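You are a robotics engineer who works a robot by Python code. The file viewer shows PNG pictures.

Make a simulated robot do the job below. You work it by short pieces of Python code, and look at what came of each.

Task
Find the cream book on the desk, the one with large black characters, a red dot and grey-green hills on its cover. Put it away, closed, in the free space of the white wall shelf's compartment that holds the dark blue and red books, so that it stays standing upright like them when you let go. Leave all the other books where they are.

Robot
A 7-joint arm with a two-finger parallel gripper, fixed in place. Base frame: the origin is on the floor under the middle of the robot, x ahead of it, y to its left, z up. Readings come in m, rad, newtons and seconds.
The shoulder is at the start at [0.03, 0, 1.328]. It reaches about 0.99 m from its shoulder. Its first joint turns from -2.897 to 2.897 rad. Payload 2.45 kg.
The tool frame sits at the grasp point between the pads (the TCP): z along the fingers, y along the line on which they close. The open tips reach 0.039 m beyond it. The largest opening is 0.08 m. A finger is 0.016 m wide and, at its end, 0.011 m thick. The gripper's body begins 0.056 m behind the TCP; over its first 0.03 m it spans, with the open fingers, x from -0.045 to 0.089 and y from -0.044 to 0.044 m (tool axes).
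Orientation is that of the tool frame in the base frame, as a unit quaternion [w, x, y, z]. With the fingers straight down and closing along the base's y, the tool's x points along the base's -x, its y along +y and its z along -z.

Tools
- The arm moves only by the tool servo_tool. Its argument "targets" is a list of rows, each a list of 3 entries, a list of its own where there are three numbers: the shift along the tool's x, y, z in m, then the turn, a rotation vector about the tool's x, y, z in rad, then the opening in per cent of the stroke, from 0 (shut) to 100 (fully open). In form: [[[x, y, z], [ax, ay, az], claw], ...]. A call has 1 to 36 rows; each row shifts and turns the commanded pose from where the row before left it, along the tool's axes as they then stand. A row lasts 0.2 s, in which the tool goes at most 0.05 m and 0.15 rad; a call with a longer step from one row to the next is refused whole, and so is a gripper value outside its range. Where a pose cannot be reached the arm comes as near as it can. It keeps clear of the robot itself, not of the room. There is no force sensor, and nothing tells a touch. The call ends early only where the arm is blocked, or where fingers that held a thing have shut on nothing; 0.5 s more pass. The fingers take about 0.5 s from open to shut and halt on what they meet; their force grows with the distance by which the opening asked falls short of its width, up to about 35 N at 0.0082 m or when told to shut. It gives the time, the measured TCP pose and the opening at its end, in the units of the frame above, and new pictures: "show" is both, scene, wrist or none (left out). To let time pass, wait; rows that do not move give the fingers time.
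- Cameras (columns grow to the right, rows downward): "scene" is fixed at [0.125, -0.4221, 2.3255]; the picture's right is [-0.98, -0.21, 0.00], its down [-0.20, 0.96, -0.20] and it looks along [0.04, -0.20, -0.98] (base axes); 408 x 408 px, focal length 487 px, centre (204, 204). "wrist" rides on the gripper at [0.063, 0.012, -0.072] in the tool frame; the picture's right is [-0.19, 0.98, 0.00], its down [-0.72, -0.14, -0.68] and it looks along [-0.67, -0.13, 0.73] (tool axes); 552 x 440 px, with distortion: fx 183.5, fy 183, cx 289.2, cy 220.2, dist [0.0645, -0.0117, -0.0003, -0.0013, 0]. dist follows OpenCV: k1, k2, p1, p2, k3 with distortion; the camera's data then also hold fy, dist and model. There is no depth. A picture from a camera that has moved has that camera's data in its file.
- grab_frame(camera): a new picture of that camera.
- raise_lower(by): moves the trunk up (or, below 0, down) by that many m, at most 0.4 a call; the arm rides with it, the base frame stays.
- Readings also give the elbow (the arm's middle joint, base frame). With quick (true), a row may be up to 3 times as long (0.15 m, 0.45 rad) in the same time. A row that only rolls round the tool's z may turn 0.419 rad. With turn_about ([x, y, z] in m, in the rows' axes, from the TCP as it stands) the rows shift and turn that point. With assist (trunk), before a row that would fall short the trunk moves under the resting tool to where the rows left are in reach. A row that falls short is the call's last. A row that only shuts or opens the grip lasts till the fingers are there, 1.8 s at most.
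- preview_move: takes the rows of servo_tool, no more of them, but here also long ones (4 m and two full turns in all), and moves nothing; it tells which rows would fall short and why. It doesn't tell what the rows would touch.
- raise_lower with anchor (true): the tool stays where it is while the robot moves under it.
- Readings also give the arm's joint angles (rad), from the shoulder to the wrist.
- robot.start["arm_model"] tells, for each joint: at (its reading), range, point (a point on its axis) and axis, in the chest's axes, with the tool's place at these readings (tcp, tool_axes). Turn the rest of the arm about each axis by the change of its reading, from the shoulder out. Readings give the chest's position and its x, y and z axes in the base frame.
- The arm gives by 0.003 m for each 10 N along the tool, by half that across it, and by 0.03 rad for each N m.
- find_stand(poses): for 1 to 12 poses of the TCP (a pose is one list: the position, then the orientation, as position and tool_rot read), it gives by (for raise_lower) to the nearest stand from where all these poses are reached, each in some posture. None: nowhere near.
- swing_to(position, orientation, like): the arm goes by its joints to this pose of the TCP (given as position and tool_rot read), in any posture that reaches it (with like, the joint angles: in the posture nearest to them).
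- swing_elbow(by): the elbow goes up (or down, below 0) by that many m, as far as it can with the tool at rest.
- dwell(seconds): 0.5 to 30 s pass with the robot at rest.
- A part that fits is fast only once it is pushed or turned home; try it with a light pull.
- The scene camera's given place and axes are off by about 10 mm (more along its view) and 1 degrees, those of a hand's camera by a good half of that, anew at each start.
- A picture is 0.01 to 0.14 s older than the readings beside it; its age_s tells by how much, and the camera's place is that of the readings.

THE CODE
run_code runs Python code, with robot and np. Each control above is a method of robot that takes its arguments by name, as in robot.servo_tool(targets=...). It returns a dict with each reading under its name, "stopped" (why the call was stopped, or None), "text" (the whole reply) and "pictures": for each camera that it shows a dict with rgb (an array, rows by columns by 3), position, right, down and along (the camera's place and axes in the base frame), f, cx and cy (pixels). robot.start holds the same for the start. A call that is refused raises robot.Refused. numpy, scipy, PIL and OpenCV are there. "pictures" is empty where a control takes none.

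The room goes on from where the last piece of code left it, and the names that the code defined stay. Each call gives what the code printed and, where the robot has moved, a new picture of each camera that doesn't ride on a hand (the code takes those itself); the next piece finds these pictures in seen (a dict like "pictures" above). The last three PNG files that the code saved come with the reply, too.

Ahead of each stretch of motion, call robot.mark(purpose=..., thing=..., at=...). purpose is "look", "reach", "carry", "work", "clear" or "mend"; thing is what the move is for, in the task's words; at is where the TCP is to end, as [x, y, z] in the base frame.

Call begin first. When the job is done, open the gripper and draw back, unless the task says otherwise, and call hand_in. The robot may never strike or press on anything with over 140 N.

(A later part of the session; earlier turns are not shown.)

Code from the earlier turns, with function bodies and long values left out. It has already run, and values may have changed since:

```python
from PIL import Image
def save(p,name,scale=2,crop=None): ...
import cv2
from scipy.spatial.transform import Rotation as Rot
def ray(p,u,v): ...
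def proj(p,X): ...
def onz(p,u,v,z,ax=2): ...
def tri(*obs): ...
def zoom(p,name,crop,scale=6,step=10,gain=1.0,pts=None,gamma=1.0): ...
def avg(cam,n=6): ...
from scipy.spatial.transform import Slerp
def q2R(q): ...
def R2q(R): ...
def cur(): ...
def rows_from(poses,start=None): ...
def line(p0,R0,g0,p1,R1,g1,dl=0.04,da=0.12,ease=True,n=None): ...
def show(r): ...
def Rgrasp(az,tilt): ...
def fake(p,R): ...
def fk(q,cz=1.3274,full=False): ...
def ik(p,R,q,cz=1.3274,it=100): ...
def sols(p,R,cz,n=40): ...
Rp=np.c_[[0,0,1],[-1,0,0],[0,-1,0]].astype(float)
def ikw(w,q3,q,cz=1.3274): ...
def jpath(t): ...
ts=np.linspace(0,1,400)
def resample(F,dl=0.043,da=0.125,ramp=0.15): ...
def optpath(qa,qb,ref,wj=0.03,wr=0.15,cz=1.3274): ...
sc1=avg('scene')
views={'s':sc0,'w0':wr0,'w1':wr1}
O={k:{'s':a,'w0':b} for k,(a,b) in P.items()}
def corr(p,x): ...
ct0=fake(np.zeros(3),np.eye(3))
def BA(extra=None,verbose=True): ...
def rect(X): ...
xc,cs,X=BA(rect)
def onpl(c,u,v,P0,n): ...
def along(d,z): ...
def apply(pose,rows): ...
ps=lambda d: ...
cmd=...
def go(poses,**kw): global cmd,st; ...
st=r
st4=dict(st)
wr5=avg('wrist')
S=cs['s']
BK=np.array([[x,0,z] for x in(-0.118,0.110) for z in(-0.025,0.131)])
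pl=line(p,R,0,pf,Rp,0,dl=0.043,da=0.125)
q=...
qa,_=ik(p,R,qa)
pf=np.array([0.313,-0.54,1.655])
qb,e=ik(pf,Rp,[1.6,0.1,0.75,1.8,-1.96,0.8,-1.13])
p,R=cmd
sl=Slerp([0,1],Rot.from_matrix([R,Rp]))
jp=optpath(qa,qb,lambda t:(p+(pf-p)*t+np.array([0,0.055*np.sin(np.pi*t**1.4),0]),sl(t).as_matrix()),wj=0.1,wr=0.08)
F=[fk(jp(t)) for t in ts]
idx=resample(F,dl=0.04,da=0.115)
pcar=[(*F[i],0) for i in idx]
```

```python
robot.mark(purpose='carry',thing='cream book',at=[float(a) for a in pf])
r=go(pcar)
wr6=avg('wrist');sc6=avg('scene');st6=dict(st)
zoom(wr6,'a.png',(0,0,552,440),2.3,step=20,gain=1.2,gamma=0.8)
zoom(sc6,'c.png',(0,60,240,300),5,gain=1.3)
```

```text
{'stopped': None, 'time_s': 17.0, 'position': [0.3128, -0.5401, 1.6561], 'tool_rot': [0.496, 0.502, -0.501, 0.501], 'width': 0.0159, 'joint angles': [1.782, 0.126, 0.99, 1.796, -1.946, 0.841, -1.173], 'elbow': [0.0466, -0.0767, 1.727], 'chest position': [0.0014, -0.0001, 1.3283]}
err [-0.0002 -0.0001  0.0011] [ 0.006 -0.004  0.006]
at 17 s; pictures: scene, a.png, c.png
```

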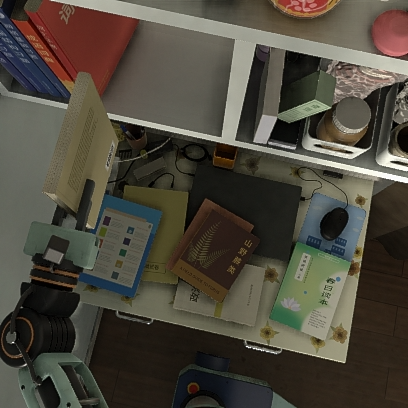

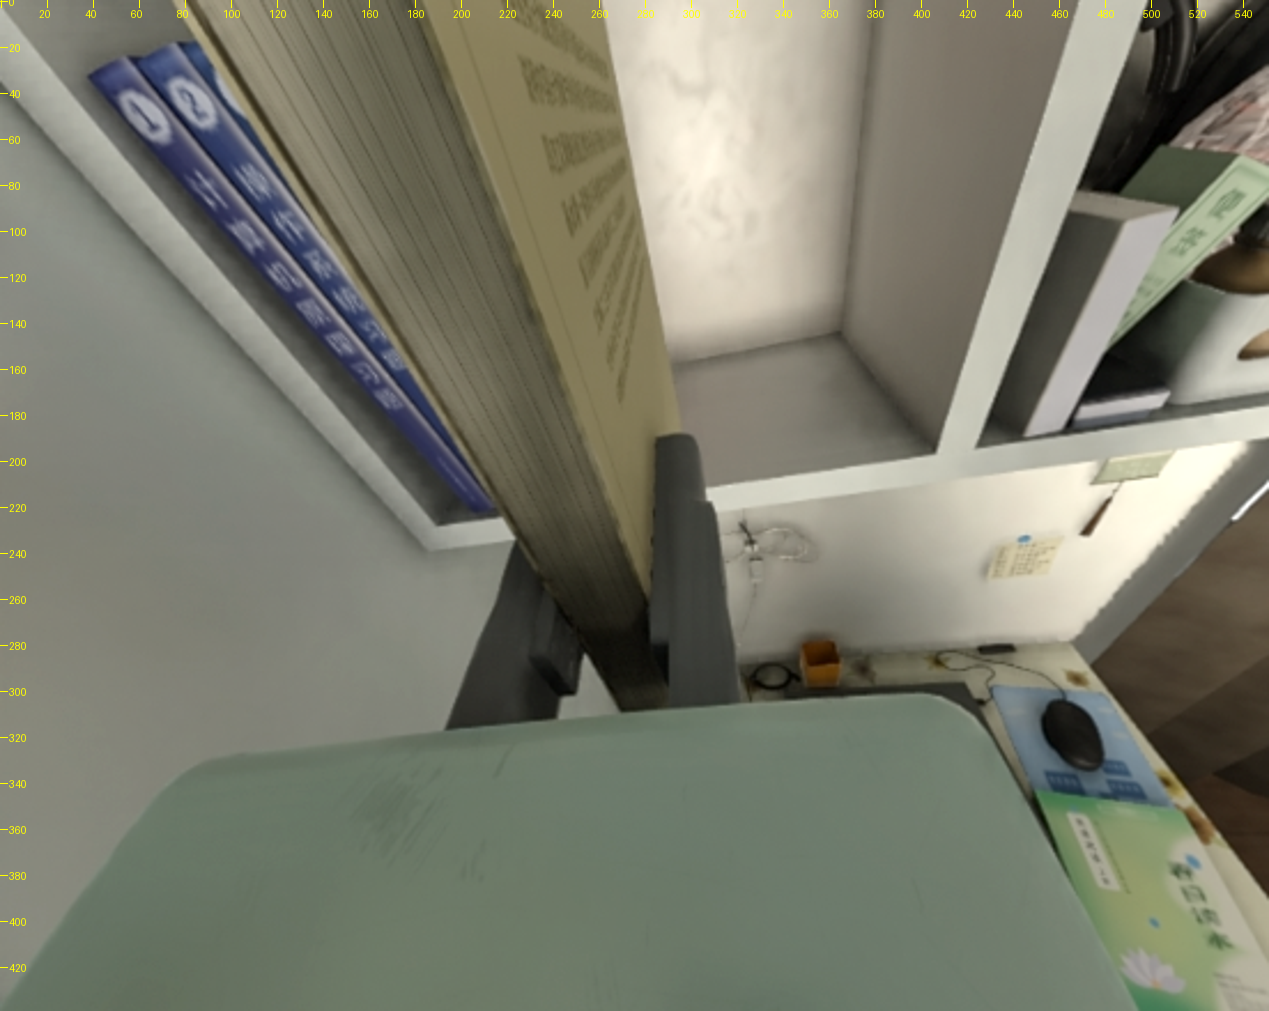

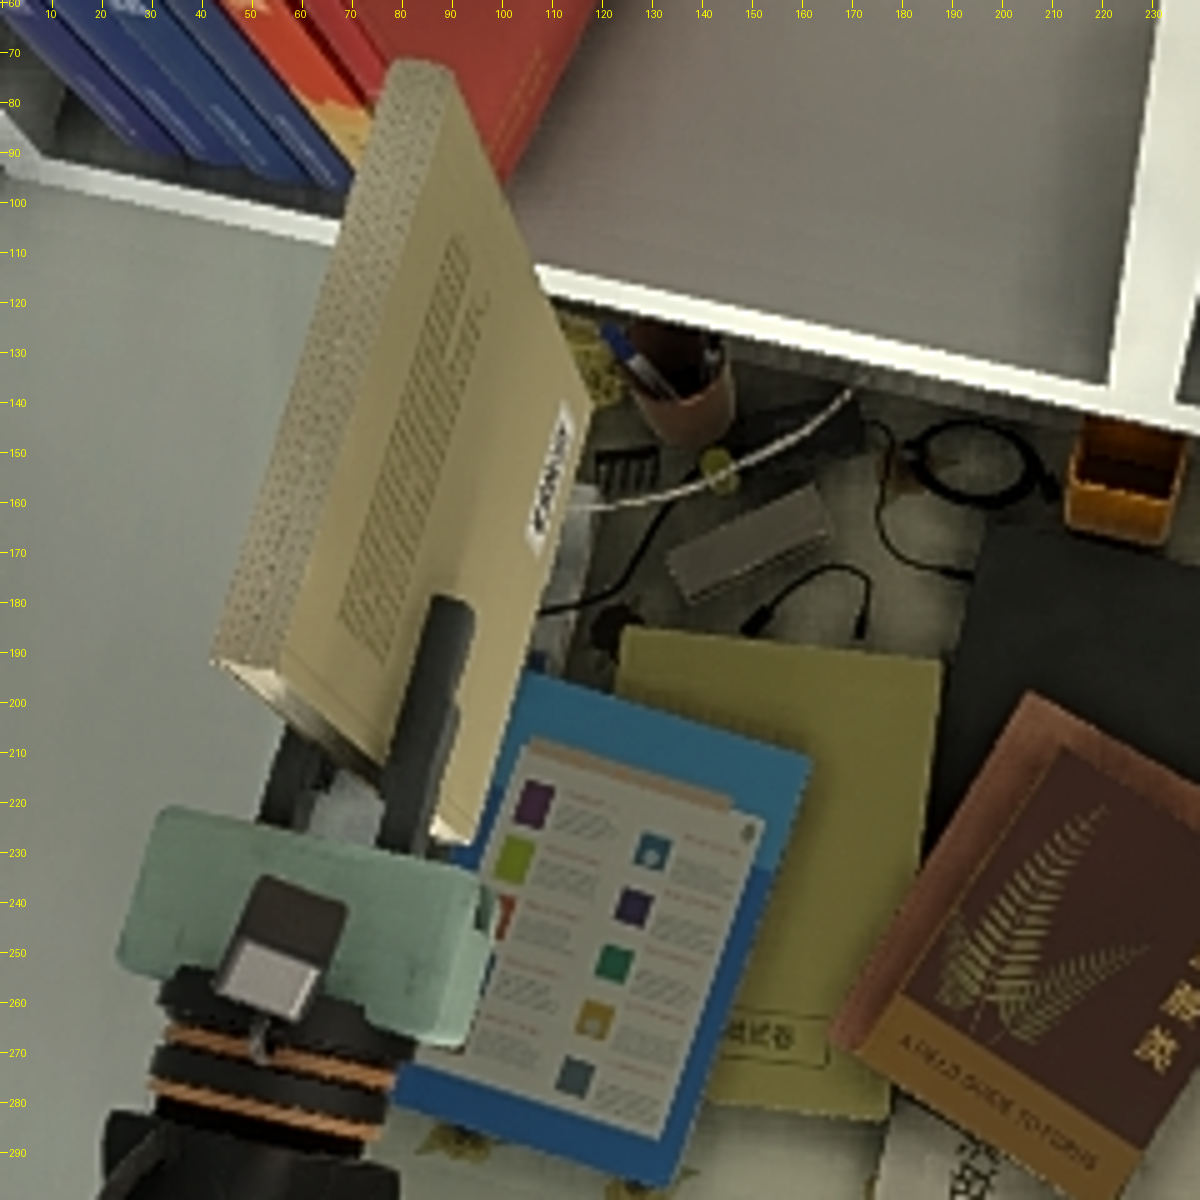

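```python
views['w6']=wr6
for k,v in {'divL':(406.3,196.5),'divR':(423,194.3),'shelfcorner':(190,228),'boxtopL':(494.5,94),'boxtopR':(511.5,89.5),'lapTR':(419.5,296.5),'greenTL':(449,342.5)}.items(): O[k]['w6']=v
def ext(X):
    return np.r_[rect(X),(X['divL'][2]-X['shelfcorner'][2])/0.0005,(X['divR'][2]-X['divL'][2])/0.0005]
xc,cs,X=BA(ext);S=cs['s']
zs=X['divL'][2]
print('back corner',onz(cs['w6'],365,143.5,zs))
for nme,uv in [('red front',(96.5,103)),('red back',(139,19.5))]: print(nme,onz(S,*uv,zs).round(4))
p,R=cur()
for nme,uv,y in [('top spine back',(89.5,73.5),.008),('top fore back',(55.3,193.7),.008),('top fore front',(41.7,191.5),-.008),('bot spine back',(118,140),.008),('bot fore back',(93.5,228),.008)]:
    print(nme,(R.T@(onpl(S,*uv,p+y*R[:,1],R[:,1])-p)).round(4))
p3,R3=ps(st4)
BT={k:R3.T@(X[k]-p3) for k in('TL','TR','BL','BR')}
for k,b in BT.items(): print(k,b.round(4),proj(S,[p+R@[b[0],y,b[2]] for y in(.008,-.008)]).round(1).tolist())
zoom(wr6,'a.png',(340,70,552,240),5.5,gain=1.0)
```

```text
scene [ 0.0109  0.002   0.0013  0.0043  0.0087 -0.0081] [0.002  0.0021 0.0032 0.0018 0.0019 0.0027]
wrist [ 0.0101 -0.0021 -0.0053  0.001  -0.0008  0.0005] [0.0003 0.0007 0.0009 0.0016 0.0018 0.0018]
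fing [-0.0001 -0.001  -0.0017] [[0.3, -1.2], [-0.6, 0.5], [1.8, -1.0], [-0.6, 0.5], [-0.5, -0.7], [-0.2, 1.1], [-0.3, -0.0]]
TL [ 0.0071 -0.6703  0.8238] [0.0017 0.0015 0.0029] {'s': [0.1, 0.0], 'w0': [-0.3, 0.1], 'w1': [-0.2, 0.7]}
TR [-0.1047 -0.5617  0.8228] [0.0013 0.0014 0.0031] {'s': [-0.3, -0.3], 'w0': [-0.6, -0.1], 'w1': [0.5, -0.1]}
BR [ 0.0543 -0.398   0.8232] [0.0021 0.0008 0.0009] {'s': [-0.3, 0.2], 'w0': [-0.1, 1.1], 'w2': [-0.1, 0.1]}
BL [ 0.1668 -0.5064  0.8245] [0.0021 0.0014 0.0027] {'s': [0.3, -0.1], 'w0': [-0.1, -0.6], 'w1': [0.2, -0.2]}
dot [-0.0436 -0.5475  0.8217] [0.0017 0.0014 0.0036] {'s': [-0.0, -0.1], 'w0': [-0.4, -0.1], 'w1': [0.1, 0.2]}
brownTL [ 0.1663 -0.7598  0.7909] [0.0021 0.0022 0.0035] {'s': [-0.1, -0.0], 'w0': [-0.5, -0.3], 'w1': [0.1, 0.3]}
brownTR [-0.0034 -0.7039  0.7921] [0.0018 0.0022 0.0038] {'s': [0.3, -0.3], 'w0': [-0.2, -0.1], 'w1': [0.2, 0.4]}
brownBL [ 0.2432 -0.5163  0.7863] [0.0033 0.0024 0.0152] {'s': [0.1, -0.2], 'w0': [0.3, -0.0]}
whiteBR [-0.065  -0.3978  0.7685] [0.0019 0.0007 0.0007] {'s': [0.1, -0.0], 'w0': [0.1, -0.0], 'w1': [0.8, 1.6], 'w2': [-0.0, -0.3]}
whiteBL [ 0.1917 -0.3984  0.7773] [0.003  0.0019 0.0157] {'s': [0.0, -0.1], 'w0': [0.1, -0.0]}
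lapTR [-0.1339 -0.8686  0.7687] [0.0014 0.0027 0.0036] {'s': [0.2, 0.0], 'w0': [-1.0, -0.2], 'w1': [0.3, 0.7], 'w6': [0.5, -0.9]}
flower [-0.1113 -0.3865  0.747 ] [0.0018 0.0006 0.0011] {'s': [-0.1, 0.2], 'w0': [0.1, -0.5], 'w1': [0.5, 1.0], 'w2': [-0.0, -0.2]}
blueTR [ 0.2924 -0.686   0.7925] [0.0025 0.0021 0.0035] {'s': [0.0, 0.3], 'w0': [-0.3, 0.3], 'w1': [0.0, -0.1]}
blueBR [ 0.315  -0.4045  0.7947] [0.0027 0.0016 0.0033] {'s': [-0.1, 0.3], 'w0': [-0.4, -0.1], 'w1': [-0.1, -0.0]}
blueTL [ 0.4884 -0.7038  0.7899] [0.0053 0.004  0.0145] {'s': [0.1, -0.1], 'w0': [0.3, -0.0]}
blueBL [ 0.5132 -0.4213  0.795 ] [0.003  0.0019 0.0037] {'s': [-0.0, 0.1], 'w0': [-0.1, 0.0], 'w1': [-0.1, -0.1]}
divL [ 0.1385 -0.7154  1.5097] [0.0008 0.0015 0.0013] {'s': [-0.1, -0.0], 'w0': [-0.2, -0.3], 'w6': [-0.1, 0.3]}
divR [ 0.1141 -0.7153  1.5096] [0.0008 0.0014 0.0013] {'s': [-0.1, -0.3], 'w0': [0.1, 0.1], 'w6': [0.3, 0.0]}
redbot [ 0.3664 -0.727   1.5137] [0.0021 0.0023 0.0026] {'s': [-0.1, 0.1], 'w0': [-0.3, -0.0]}
shelfcorner [ 0.5272 -0.718   1.5097] [0.0022 0.0023 0.0014] {'s': [0.2, -0.0], 'w0': [0.7, 0.0], 'w6': [-0.1, -0.3]}
boxtopL [ 0.0806 -0.7159  1.636 ] [0.0007 0.0013 0.0011] {'s': [0.9, 1.2], 'w0': [0.0, 0.1], 'w6': [-0.4, -0.2]}
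boxtopR [ 0.0599 -0.7215  1.634 ] [0.0007 0.0013 0.0012] {'s': [-0.3, -0.4], 'w0': [-0.1, 0.1], 'w6': [0.3, 0.3]}
greenTL [-0.1497 -0.6894  0.7644] [0.0013 0.0019 0.0037] {'s': [-0.3, -0.9], 'w0': [-0.2, -0.0], 'w1': [0.2, 0.1], 'w6': [0.7, -0.0]}
greenBL [-0.1068 -0.4315  0.7606] [0.0014 0.0007 0.0007] {'s': [-0.0, 0.9], 'w0': [0.2, -0.6], 'w1': [-0.0, 2.0], 'w2': [-0.0, -0.2]}
back corner [ 0.13948205 -0.9413599   1.50972076]
red front [ 0.3674 -0.7288  1.5097]
red back [ 0.3329 -0.9053  1.5097]
top spine back [0.1133 0.008  0.1263]
top fore back [ 0.1142  0.008  -0.0292]
top fore front [ 0.1145 -0.008  -0.03  ]
bot spine back [-0.1166  0.008   0.1217]
bot fore back [-0.1063  0.008  -0.0337]
TL [ 0.1098 -0.0092  0.1312] [[91.1, 71.3], [78.6, 68.7]]
TR [ 0.1118 -0.0032 -0.0246] [[57.0, 190.4], [43.7, 187.6]]
BL [-0.1191 -0.009   0.1285] [[119.2, 136.8], [110.0, 134.9]]
BR [-0.1164 -0.0027 -0.0276] [[95.7, 225.3], [86.2, 223.3]]
at 17 s; pictures: a.png
```

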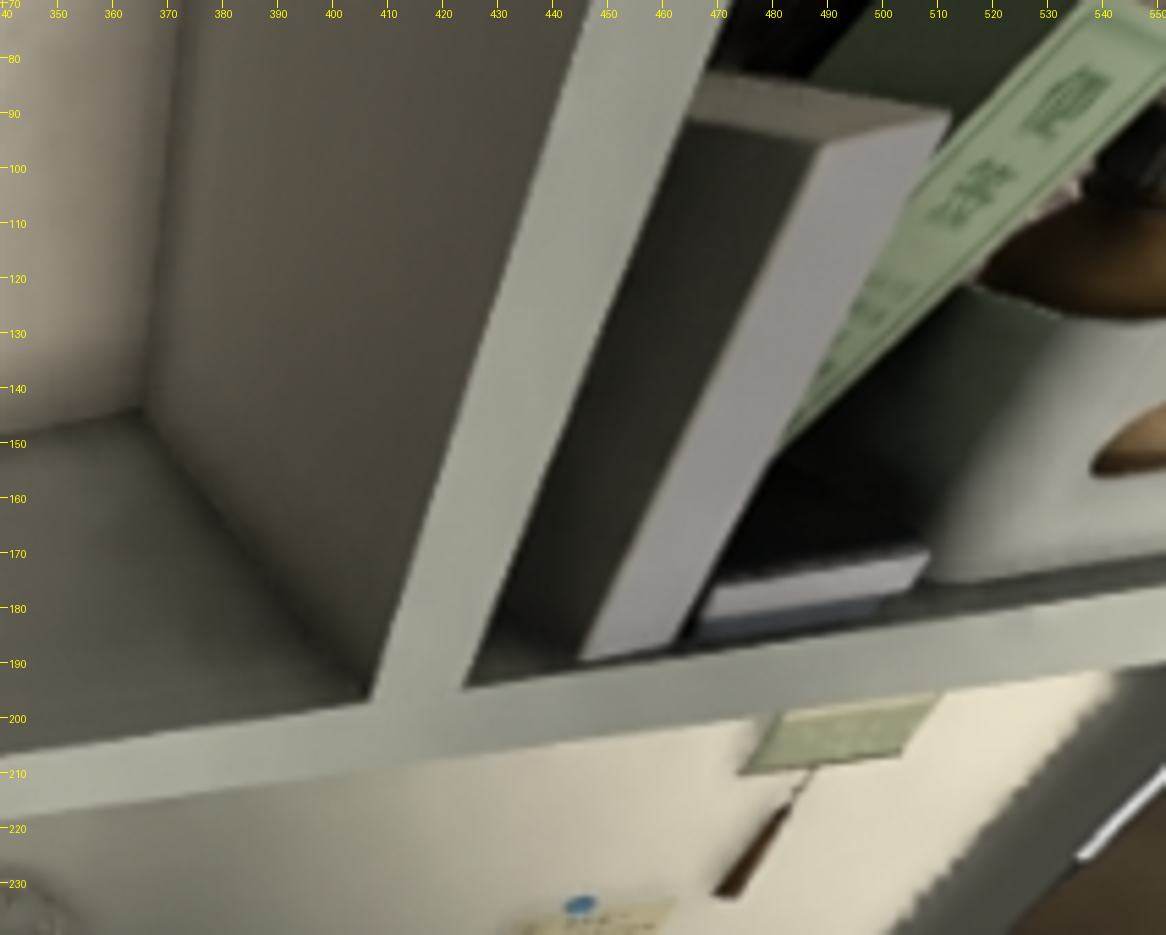

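```python
O['boxtopL']['w6']=(488.5,95.5)
xc,cs,X=BA(ext,verbose=False);S=cs['s'];zs=X['divL'][2];print(X['divL'],X['shelfcorner'],onz(S,139,19.5,zs),onz(S,96.5,103,zs))
BT={k:R3.T@(X[k]-p3) for k in('TL','TR','BL','BR')};print(BT)
Rs=Rot.from_rotvec([-0.018,0.008,-0.004]).as_matrix()@Rp
foot=-(BT['BR'][0]*0.83+BT['BL'][0]*0.17)
zt=zs+foot-0.001;print(zt)
assert 1.62<zt<1.63
xp=0.316
pin=[([0.3135,-0.552,1.653],Rs,0),([0.314,-0.578,1.650],Rs,0),([0.315,-0.612,1.647],Rs,0),([xp,-0.648,1.645],Rs,0),([xp,-0.684,1.643],Rs,0),([xp,-0.716,1.641],Rs,0),([xp,-0.742,1.639],Rs,0),([xp,-0.757,1.636],Rs,0),([xp,-0.762,zt+0.006],Rs,0),([xp,-0.762,zt+0.0025],Rs,0),([xp,-0.762,zt],Rs,0)]
print(robot.preview_move(targets=rows_from(pin,cmd))['text'])
robot.mark(purpose='carry',thing='cream book',at=[xp,-0.762,float(zt)])
r=go(pin)
wr7=avg('wrist');sc7=avg('scene');st7=dict(st)
print(cur()[1].round(4),fk(np.array(st['joint angles']),st['chest position'][2]))
zoom(wr7,'a.png',(0,0,552,440),2.3,step=20,gain=1.2,gamma=0.8)
zoom(sc7,'c.png',(0,0,200,170),6,gain=1.3)
```

```text
scene [ 0.0104  0.0005  0.0013  0.0032  0.009  -0.0083] [0.0019 0.0019 0.0032 0.0017 0.0018 0.0028]
wrist [ 0.0101 -0.0021 -0.0054  0.0011 -0.0008  0.0007] [0.0003 0.0007 0.0009 0.0016 0.0018 0.0018]
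fing [-0.0001 -0.0011 -0.0018] [[0.3, -1.2], [-0.6, 0.5], [1.8, -0.9], [-0.6, 0.5], [-0.5, -0.7], [-0.2, 1.1], [-0.3, -0.1]]
[ 0.13859531 -0.71567924  1.50961511] [ 0.52750217 -0.71844219  1.50954112] [ 0.33325604 -0.90576927  1.50961511] [ 0.36778635 -0.72936035  1.50961511]
{'TL': array([ 0.10976755, -0.00931002,  0.13104617]), 'TR': array([ 0.11177836, -0.00329406, -0.02471208]), 'BL': array([-0.11906   , -0.0090052 ,  0.12840793]), 'BR': array([-0.11636788, -0.00267502, -0.02773344])}
1.625440653036777
every row is in reach
{'stopped': None, 'time_s': 19.6, 'position': [0.3157, -0.7613, 1.6259], 'tool_rot': [0.509, 0.495, -0.493, 0.503], 'width': 0.0159, 'joint angles': [1.569, 0.698, 0.874, 1.183, -2.211, 0.808, -1.426], 'elbow': [0.0588, -0.2798, 1.6247], 'chest position': [0.0013, 0.0, 1.3278]}
err [-0.0003  0.0007  0.0005] [-0.006  0.     0.   ]
[[ 0.008  -1.     -0.0039]
 [ 0.024   0.0041 -0.9997]
 [ 0.9997  0.008   0.024 ]] (array([ 0.31526607, -0.76023338,  1.62743665]), array([[ 0.00642323, -0.99996639, -0.00509951],
       [ 0.02442215,  0.00525495, -0.99968793],
       [ 0.99968112,  0.00629668,  0.02445508]]))
at 20 s; pictures: scene, a.png, c.png
```

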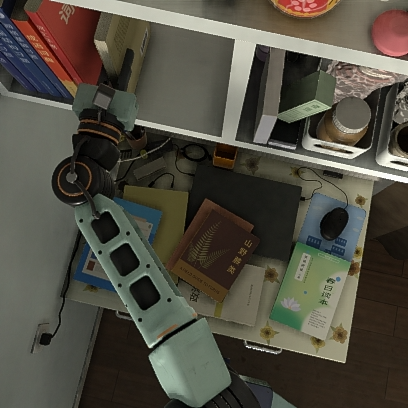

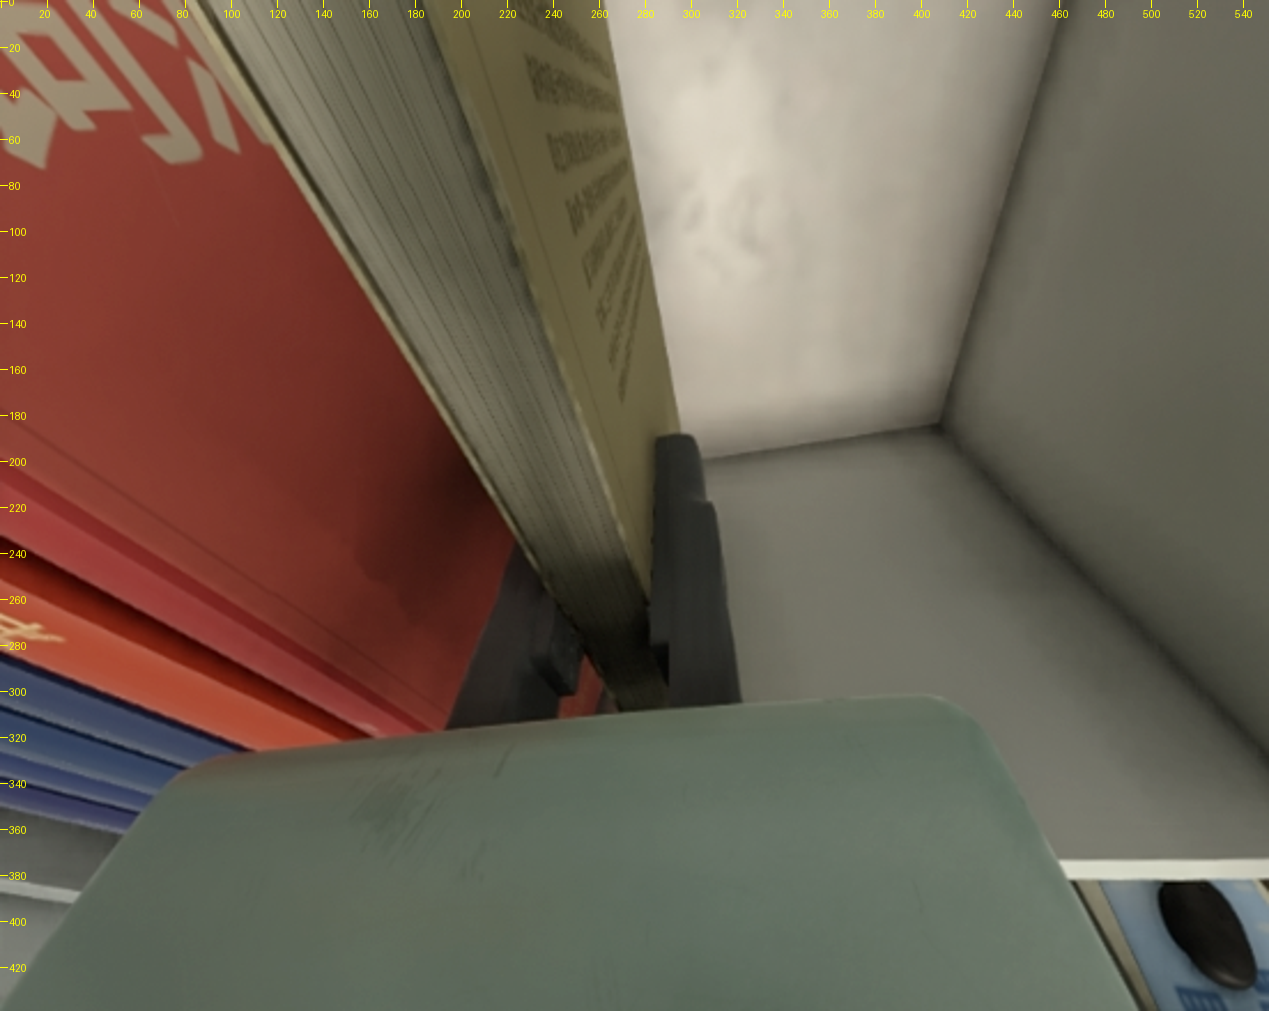

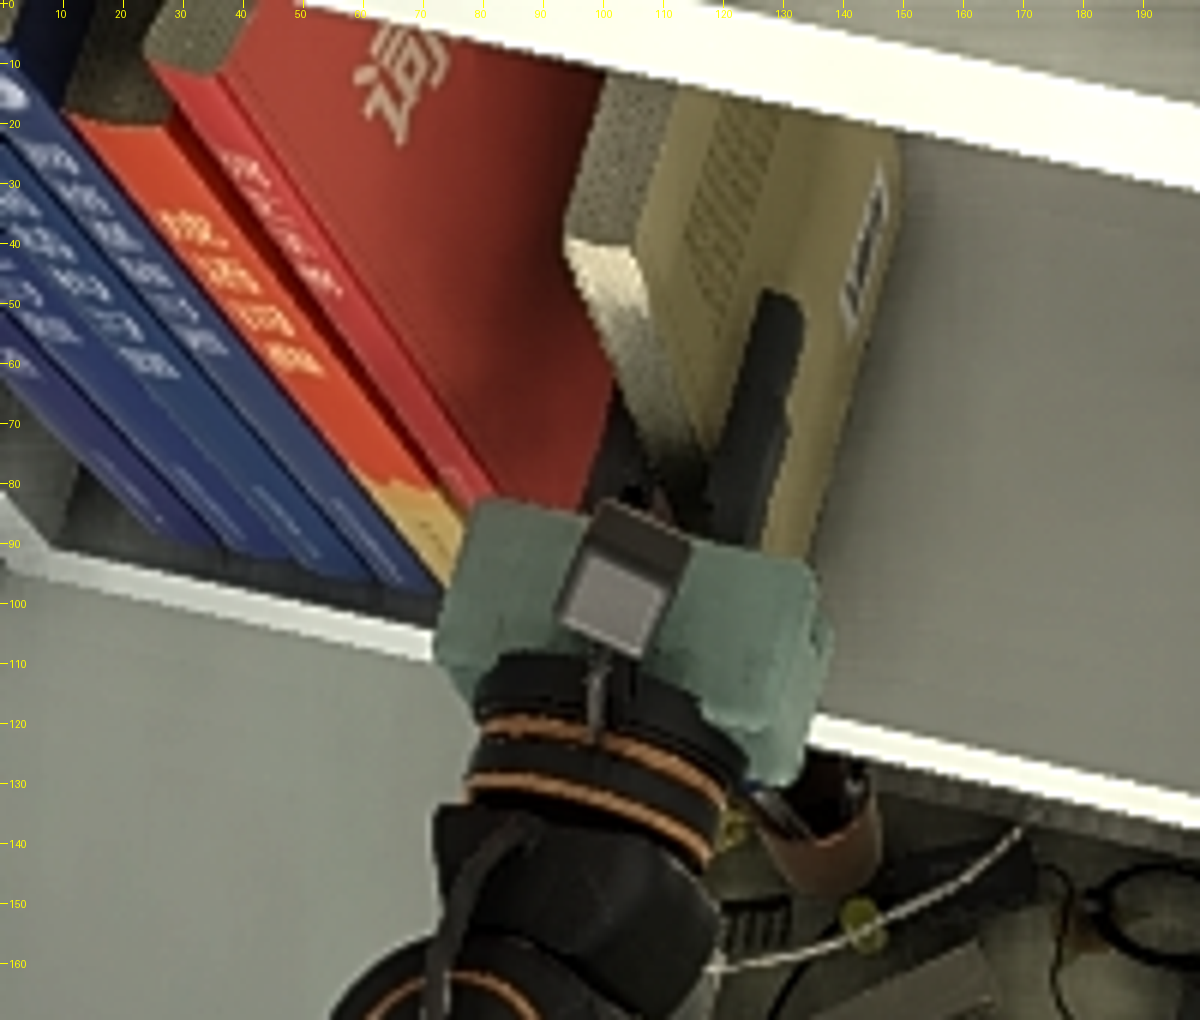

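```python
ct=corr(ct0,xc[6:])
def ortho(w,y=0.008,res=0.0002):
    xs=np.arange(0.11,-0.03,-res);zz=np.arange(-0.035,0.14,res)
    Z,Xx=np.meshgrid(zz,xs);uv=proj(ct,np.c_[Xx.ravel(),np.full(Xx.size,y),Z.ravel()]).reshape(*Z.shape,2).astype(np.float32)
    return cv2.remap(w['rgb'],uv[...,0],uv[...,1],cv2.INTER_CUBIC)
Image.fromarray(np.clip(np.hstack([ortho(wr6)*1.6,ortho(wr7)*2.5]),0,255).astype(np.uint8)).save('a.png')
ims=[np.clip(w['rgb'][0:310,60:320]*g,0,255).astype(np.uint8) for w,g in((wr5,2),(wr6,1.5),(wr7,2))]
Image.fromarray(np.hstack(ims)).resize((1950,775),Image.BICUBIC).save('b.png')
p,R=cur()
for nme,uv,y in [('top fore back',(105.5,40.5),.008),('top fore front',(93.5,38.7),-.008),('bot spine back',(150.5,27),.008),('bot mid',(134,92),.008)]:
    Q=onpl(S,*uv,p+y*R[:,1],R[:,1]);print(nme,Q.round(4),(R.T@(Q-p)).round(4))
c7=corr(wr7,xc[6:]);print(tri((c7,408.5,183.5),(cs['w6'],365,143.5)),onz(c7,408.5,183.5,zs),onz(c7,470,373,zs),onz(c7,550,373,zs))
```

```text
top fore back [ 0.3087 -0.7329  1.735 ] [ 0.1097  0.008  -0.0258]
top fore front [ 0.3247 -0.7318  1.7354] [ 0.1102 -0.008  -0.0269]
bot spine back [ 0.3063 -0.8892  1.5206] [-0.1084  0.008   0.1253]
bot mid [ 0.3068 -0.7624  1.5137] [-0.1122  0.008  -0.0015]
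(array([ 0.1396, -0.9405,  1.5102]), [0.0002, 0.0002]) [ 0.13888819 -0.94148126  1.50961511] [ 0.20418946 -0.71538677  1.50961511] [ 0.16018151 -0.71507781  1.50961511]
at 20 s; pictures: a.png, b.png
```

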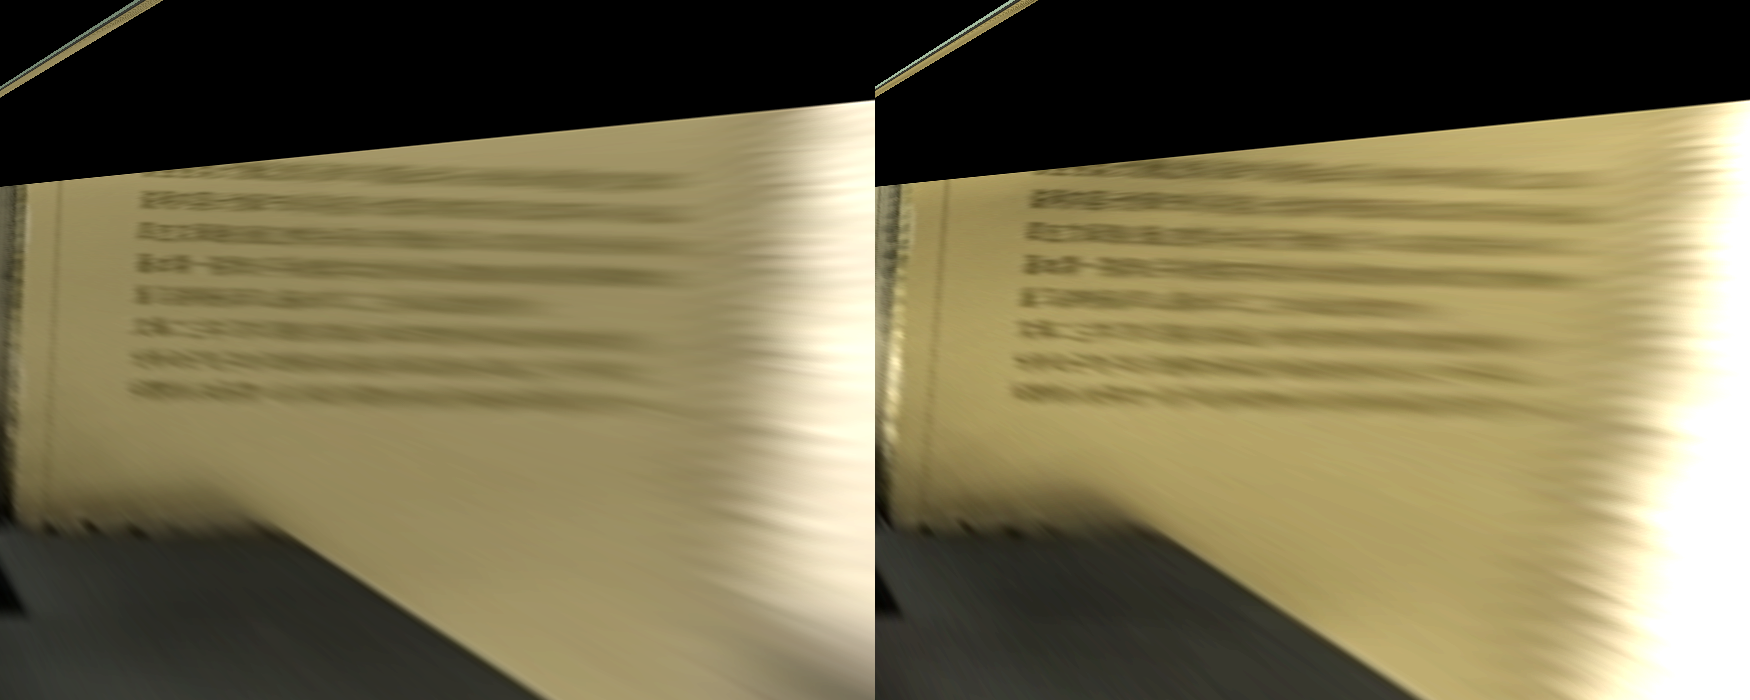

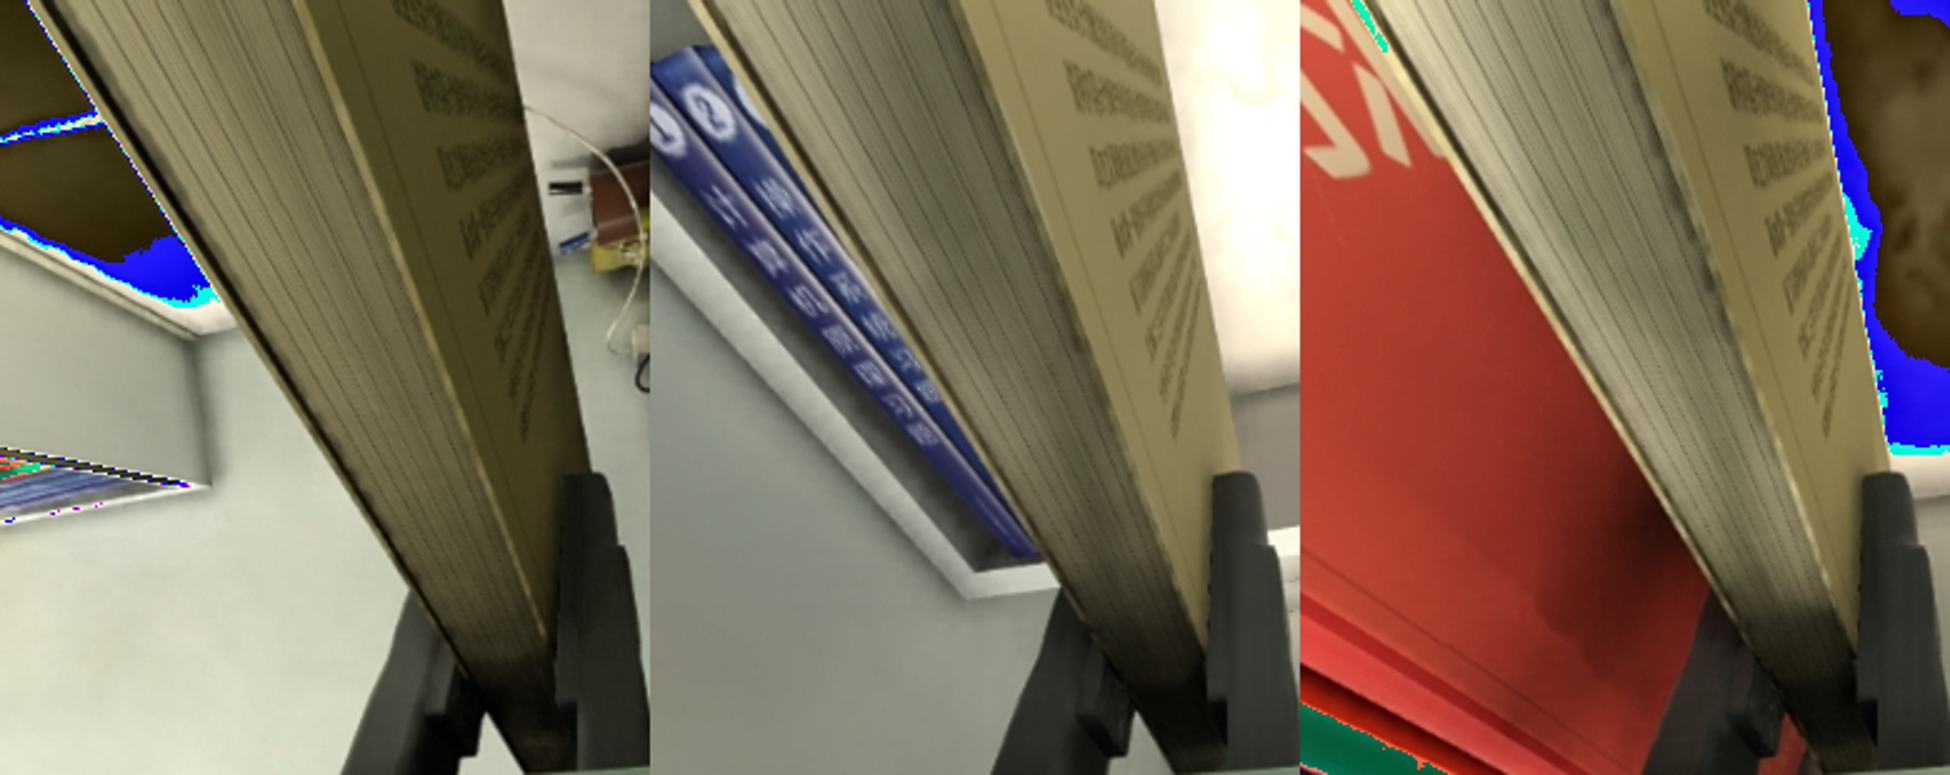

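```python
p,R=cmd
robot.mark(purpose='clear',thing='cream book',at=[float(a) for a in p])
r=go([(p,R,g) for g in (26,44)])
wr8=avg('wrist');sc8=avg('scene');st8=dict(st)
zoom(wr8,'a.png',(0,0,552,440),2.3,step=20,gain=1.2,gamma=0.8)
zoom(sc8,'c.png',(0,0,200,170),6,gain=1.3)
```

```text
{'stopped': None, 'time_s': 21.1, 'position': [0.3149, -0.761, 1.6261], 'tool_rot': [0.508, 0.497, -0.494, 0.502], 'width': 0.0356, 'joint angles': [1.571, 0.696, 0.874, 1.183, -2.203, 0.805, -1.435], 'elbow': [0.061, -0.2778, 1.6229], 'chest position': [0.0012, 0.0, 1.3278]}
err [-0.0011  0.001   0.0007] [-0.001  0.001  0.001]
at 21 s; pictures: scene, a.png, c.png
```

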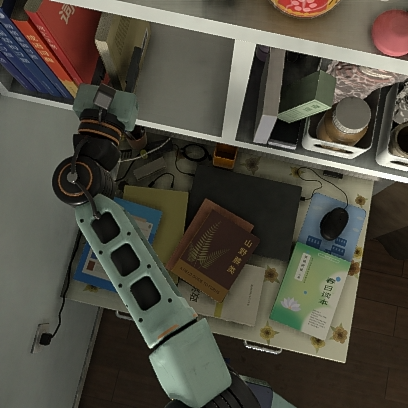

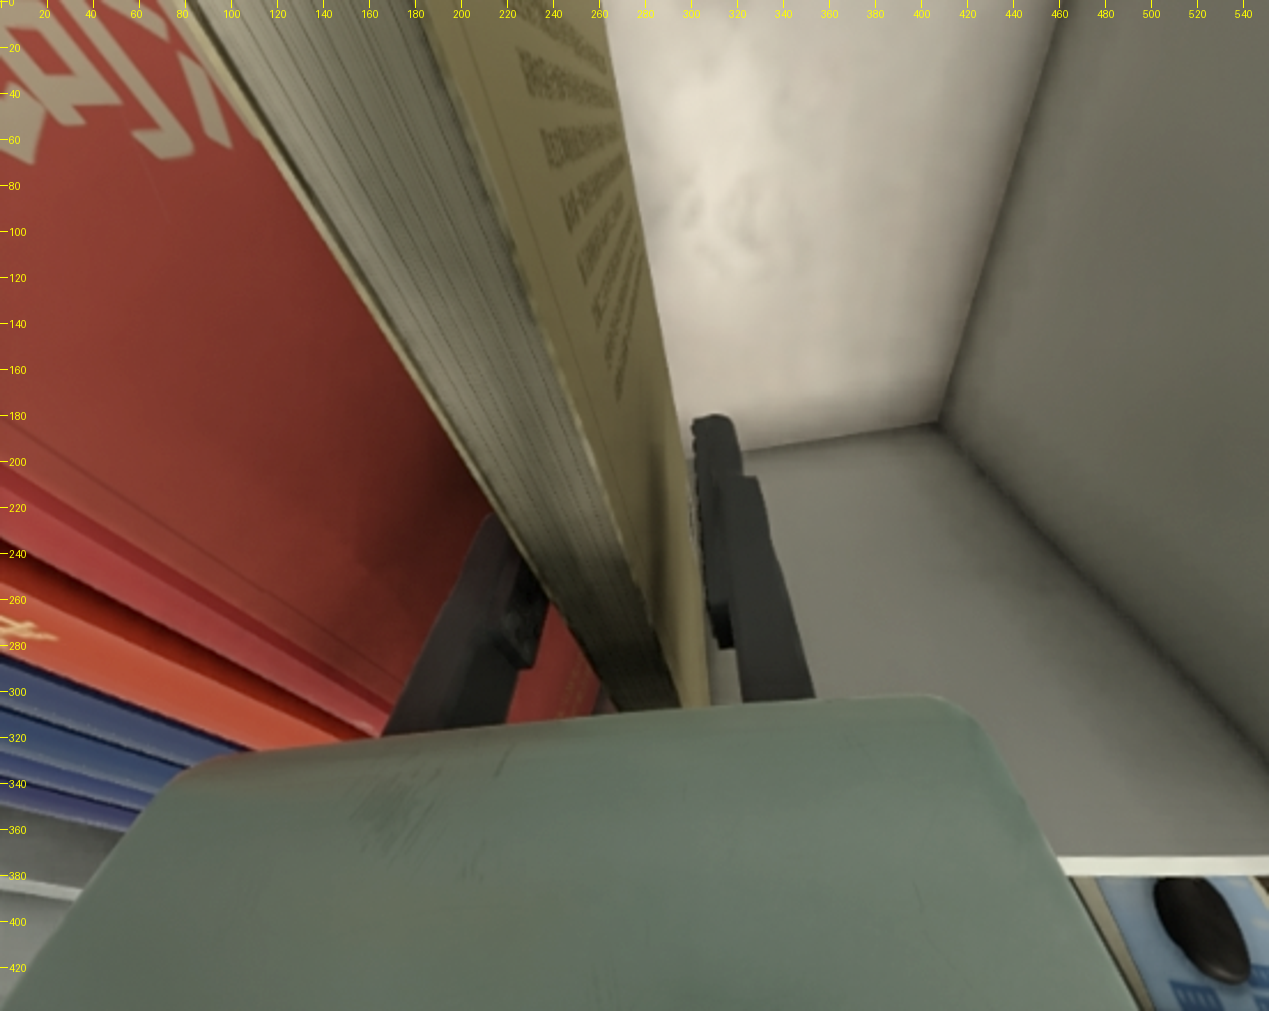

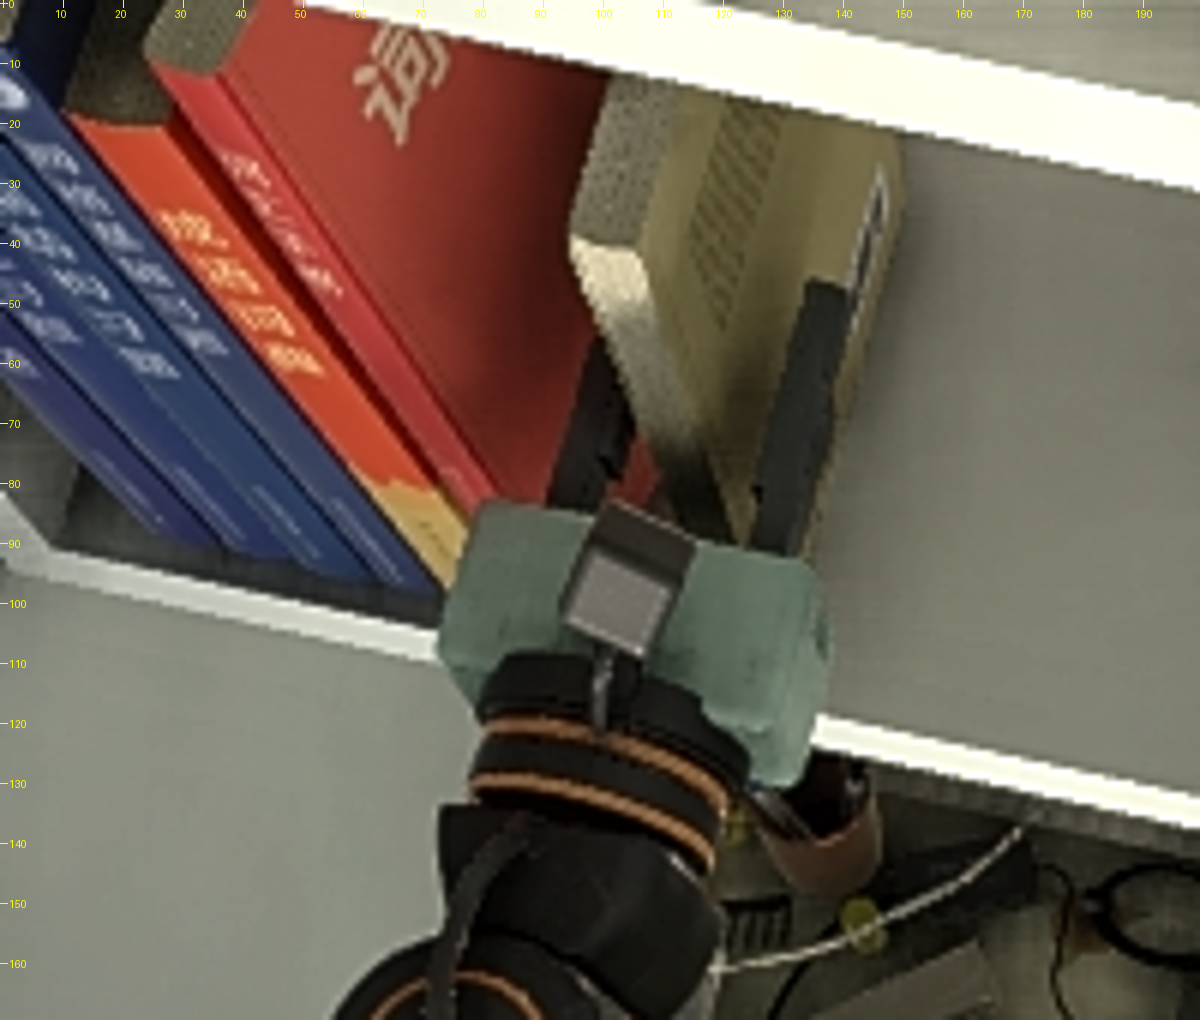

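```python
p,R=cmd;b=np.array([0,1.,0])
robot.mark(purpose='clear',thing='cream book',at=[float(a) for a in p+0.2*b])
r=go([(p+d*b,R,g) for d,g in ((0.008,44),(0.026,44),(0.052,44),(0.084,44),(0.12,60),(0.156,85),(0.186,100),(0.2,100))])
wr9=avg('wrist');sc9=avg('scene')
zoom(wr9,'a.png',(0,0,552,440),2.3,step=20,gain=1.2,gamma=0.8)
Image.fromarray(np.hstack([sc1['rgb'],sc9['rgb']])).resize((1836,918),Image.BICUBIC).save('c.png')
print(onz(S,106,41,zs+0.229),onz(S,94.5,39,zs+0.229))
```

```text
{'stopped': None, 'time_s': 23.4, 'position': [0.3162, -0.5609, 1.6261], 'tool_rot': [0.506, 0.496, -0.495, 0.503], 'width': 0.0803, 'joint angles': [1.758, 0.236, 1.005, 1.808, -2.08, 0.942, -1.114], 'elbow': [0.0398, -0.1207, 1.7149], 'chest position': [0.0012, 0.0002, 1.3283]}
err [0.0002 0.0011 0.0007] [ 0.    -0.004  0.002]
[ 0.30668257 -0.73042778  1.73861511] [ 0.3221506  -0.72994008  1.73861511]
at 23 s; pictures: scene, a.png, c.png
```

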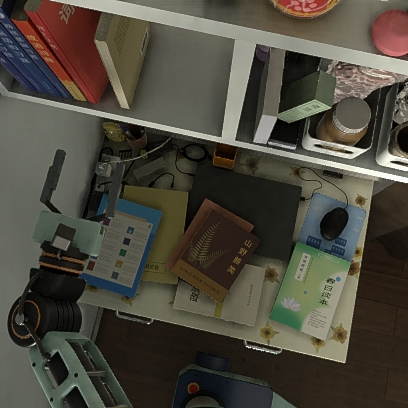

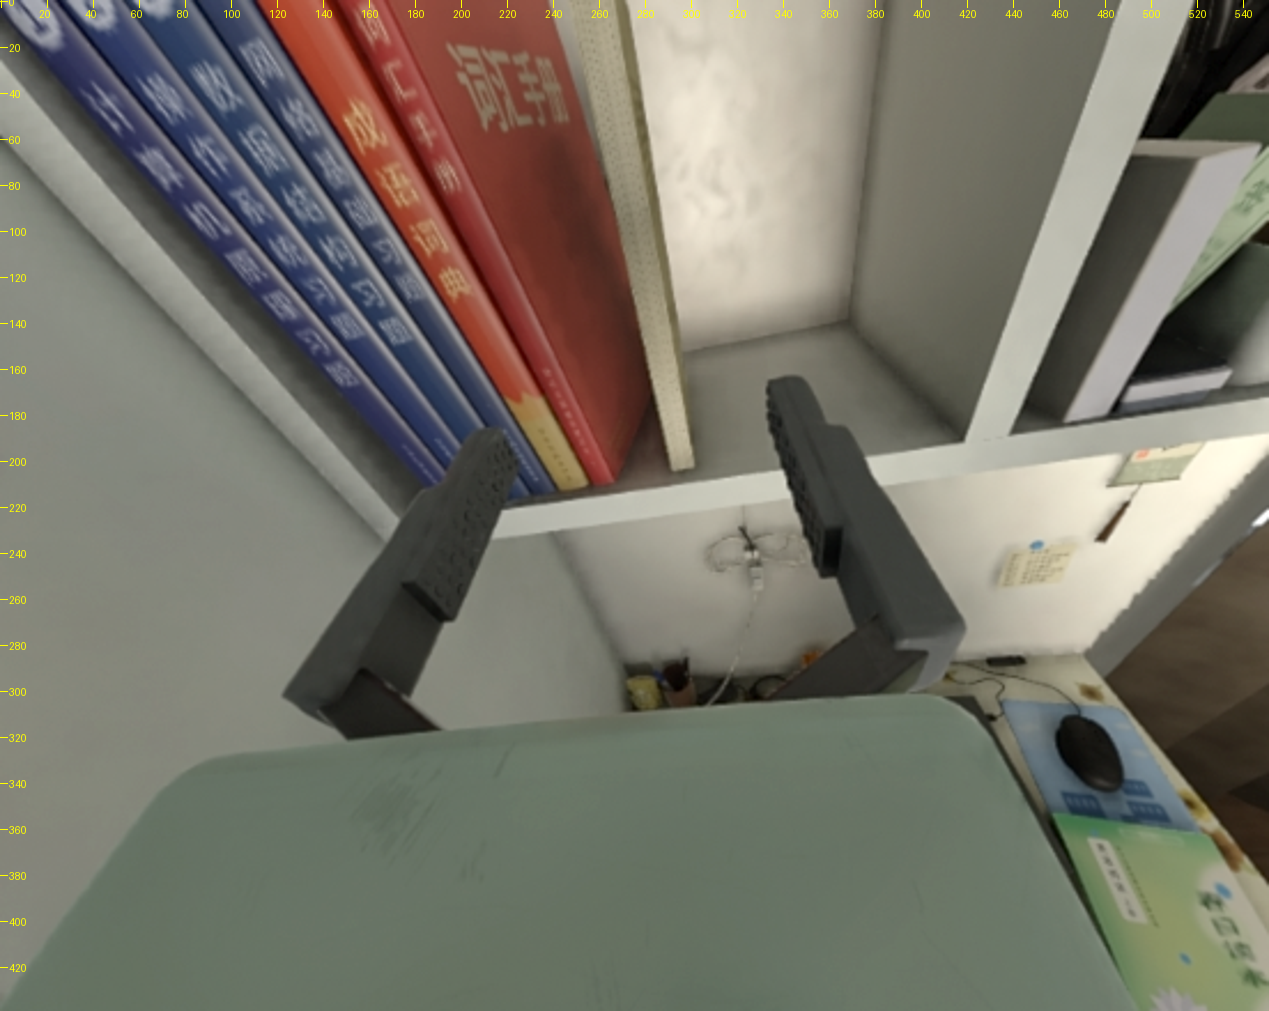

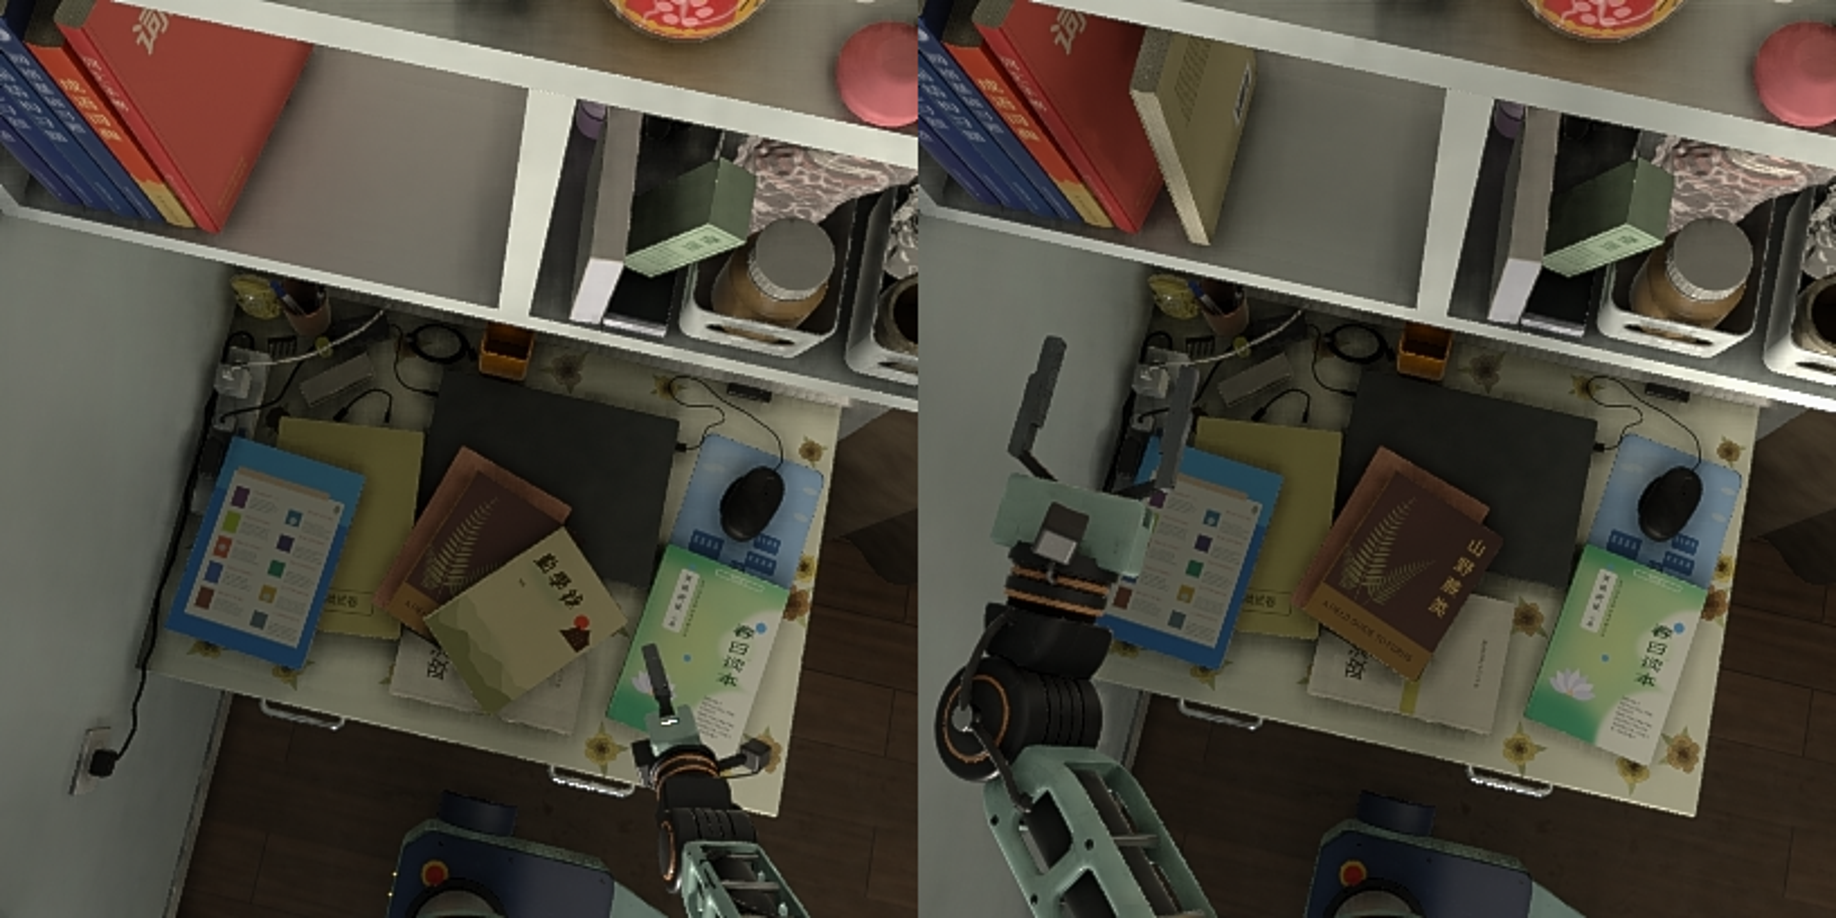

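Request:
hand_in()

```text
Handed in.
```

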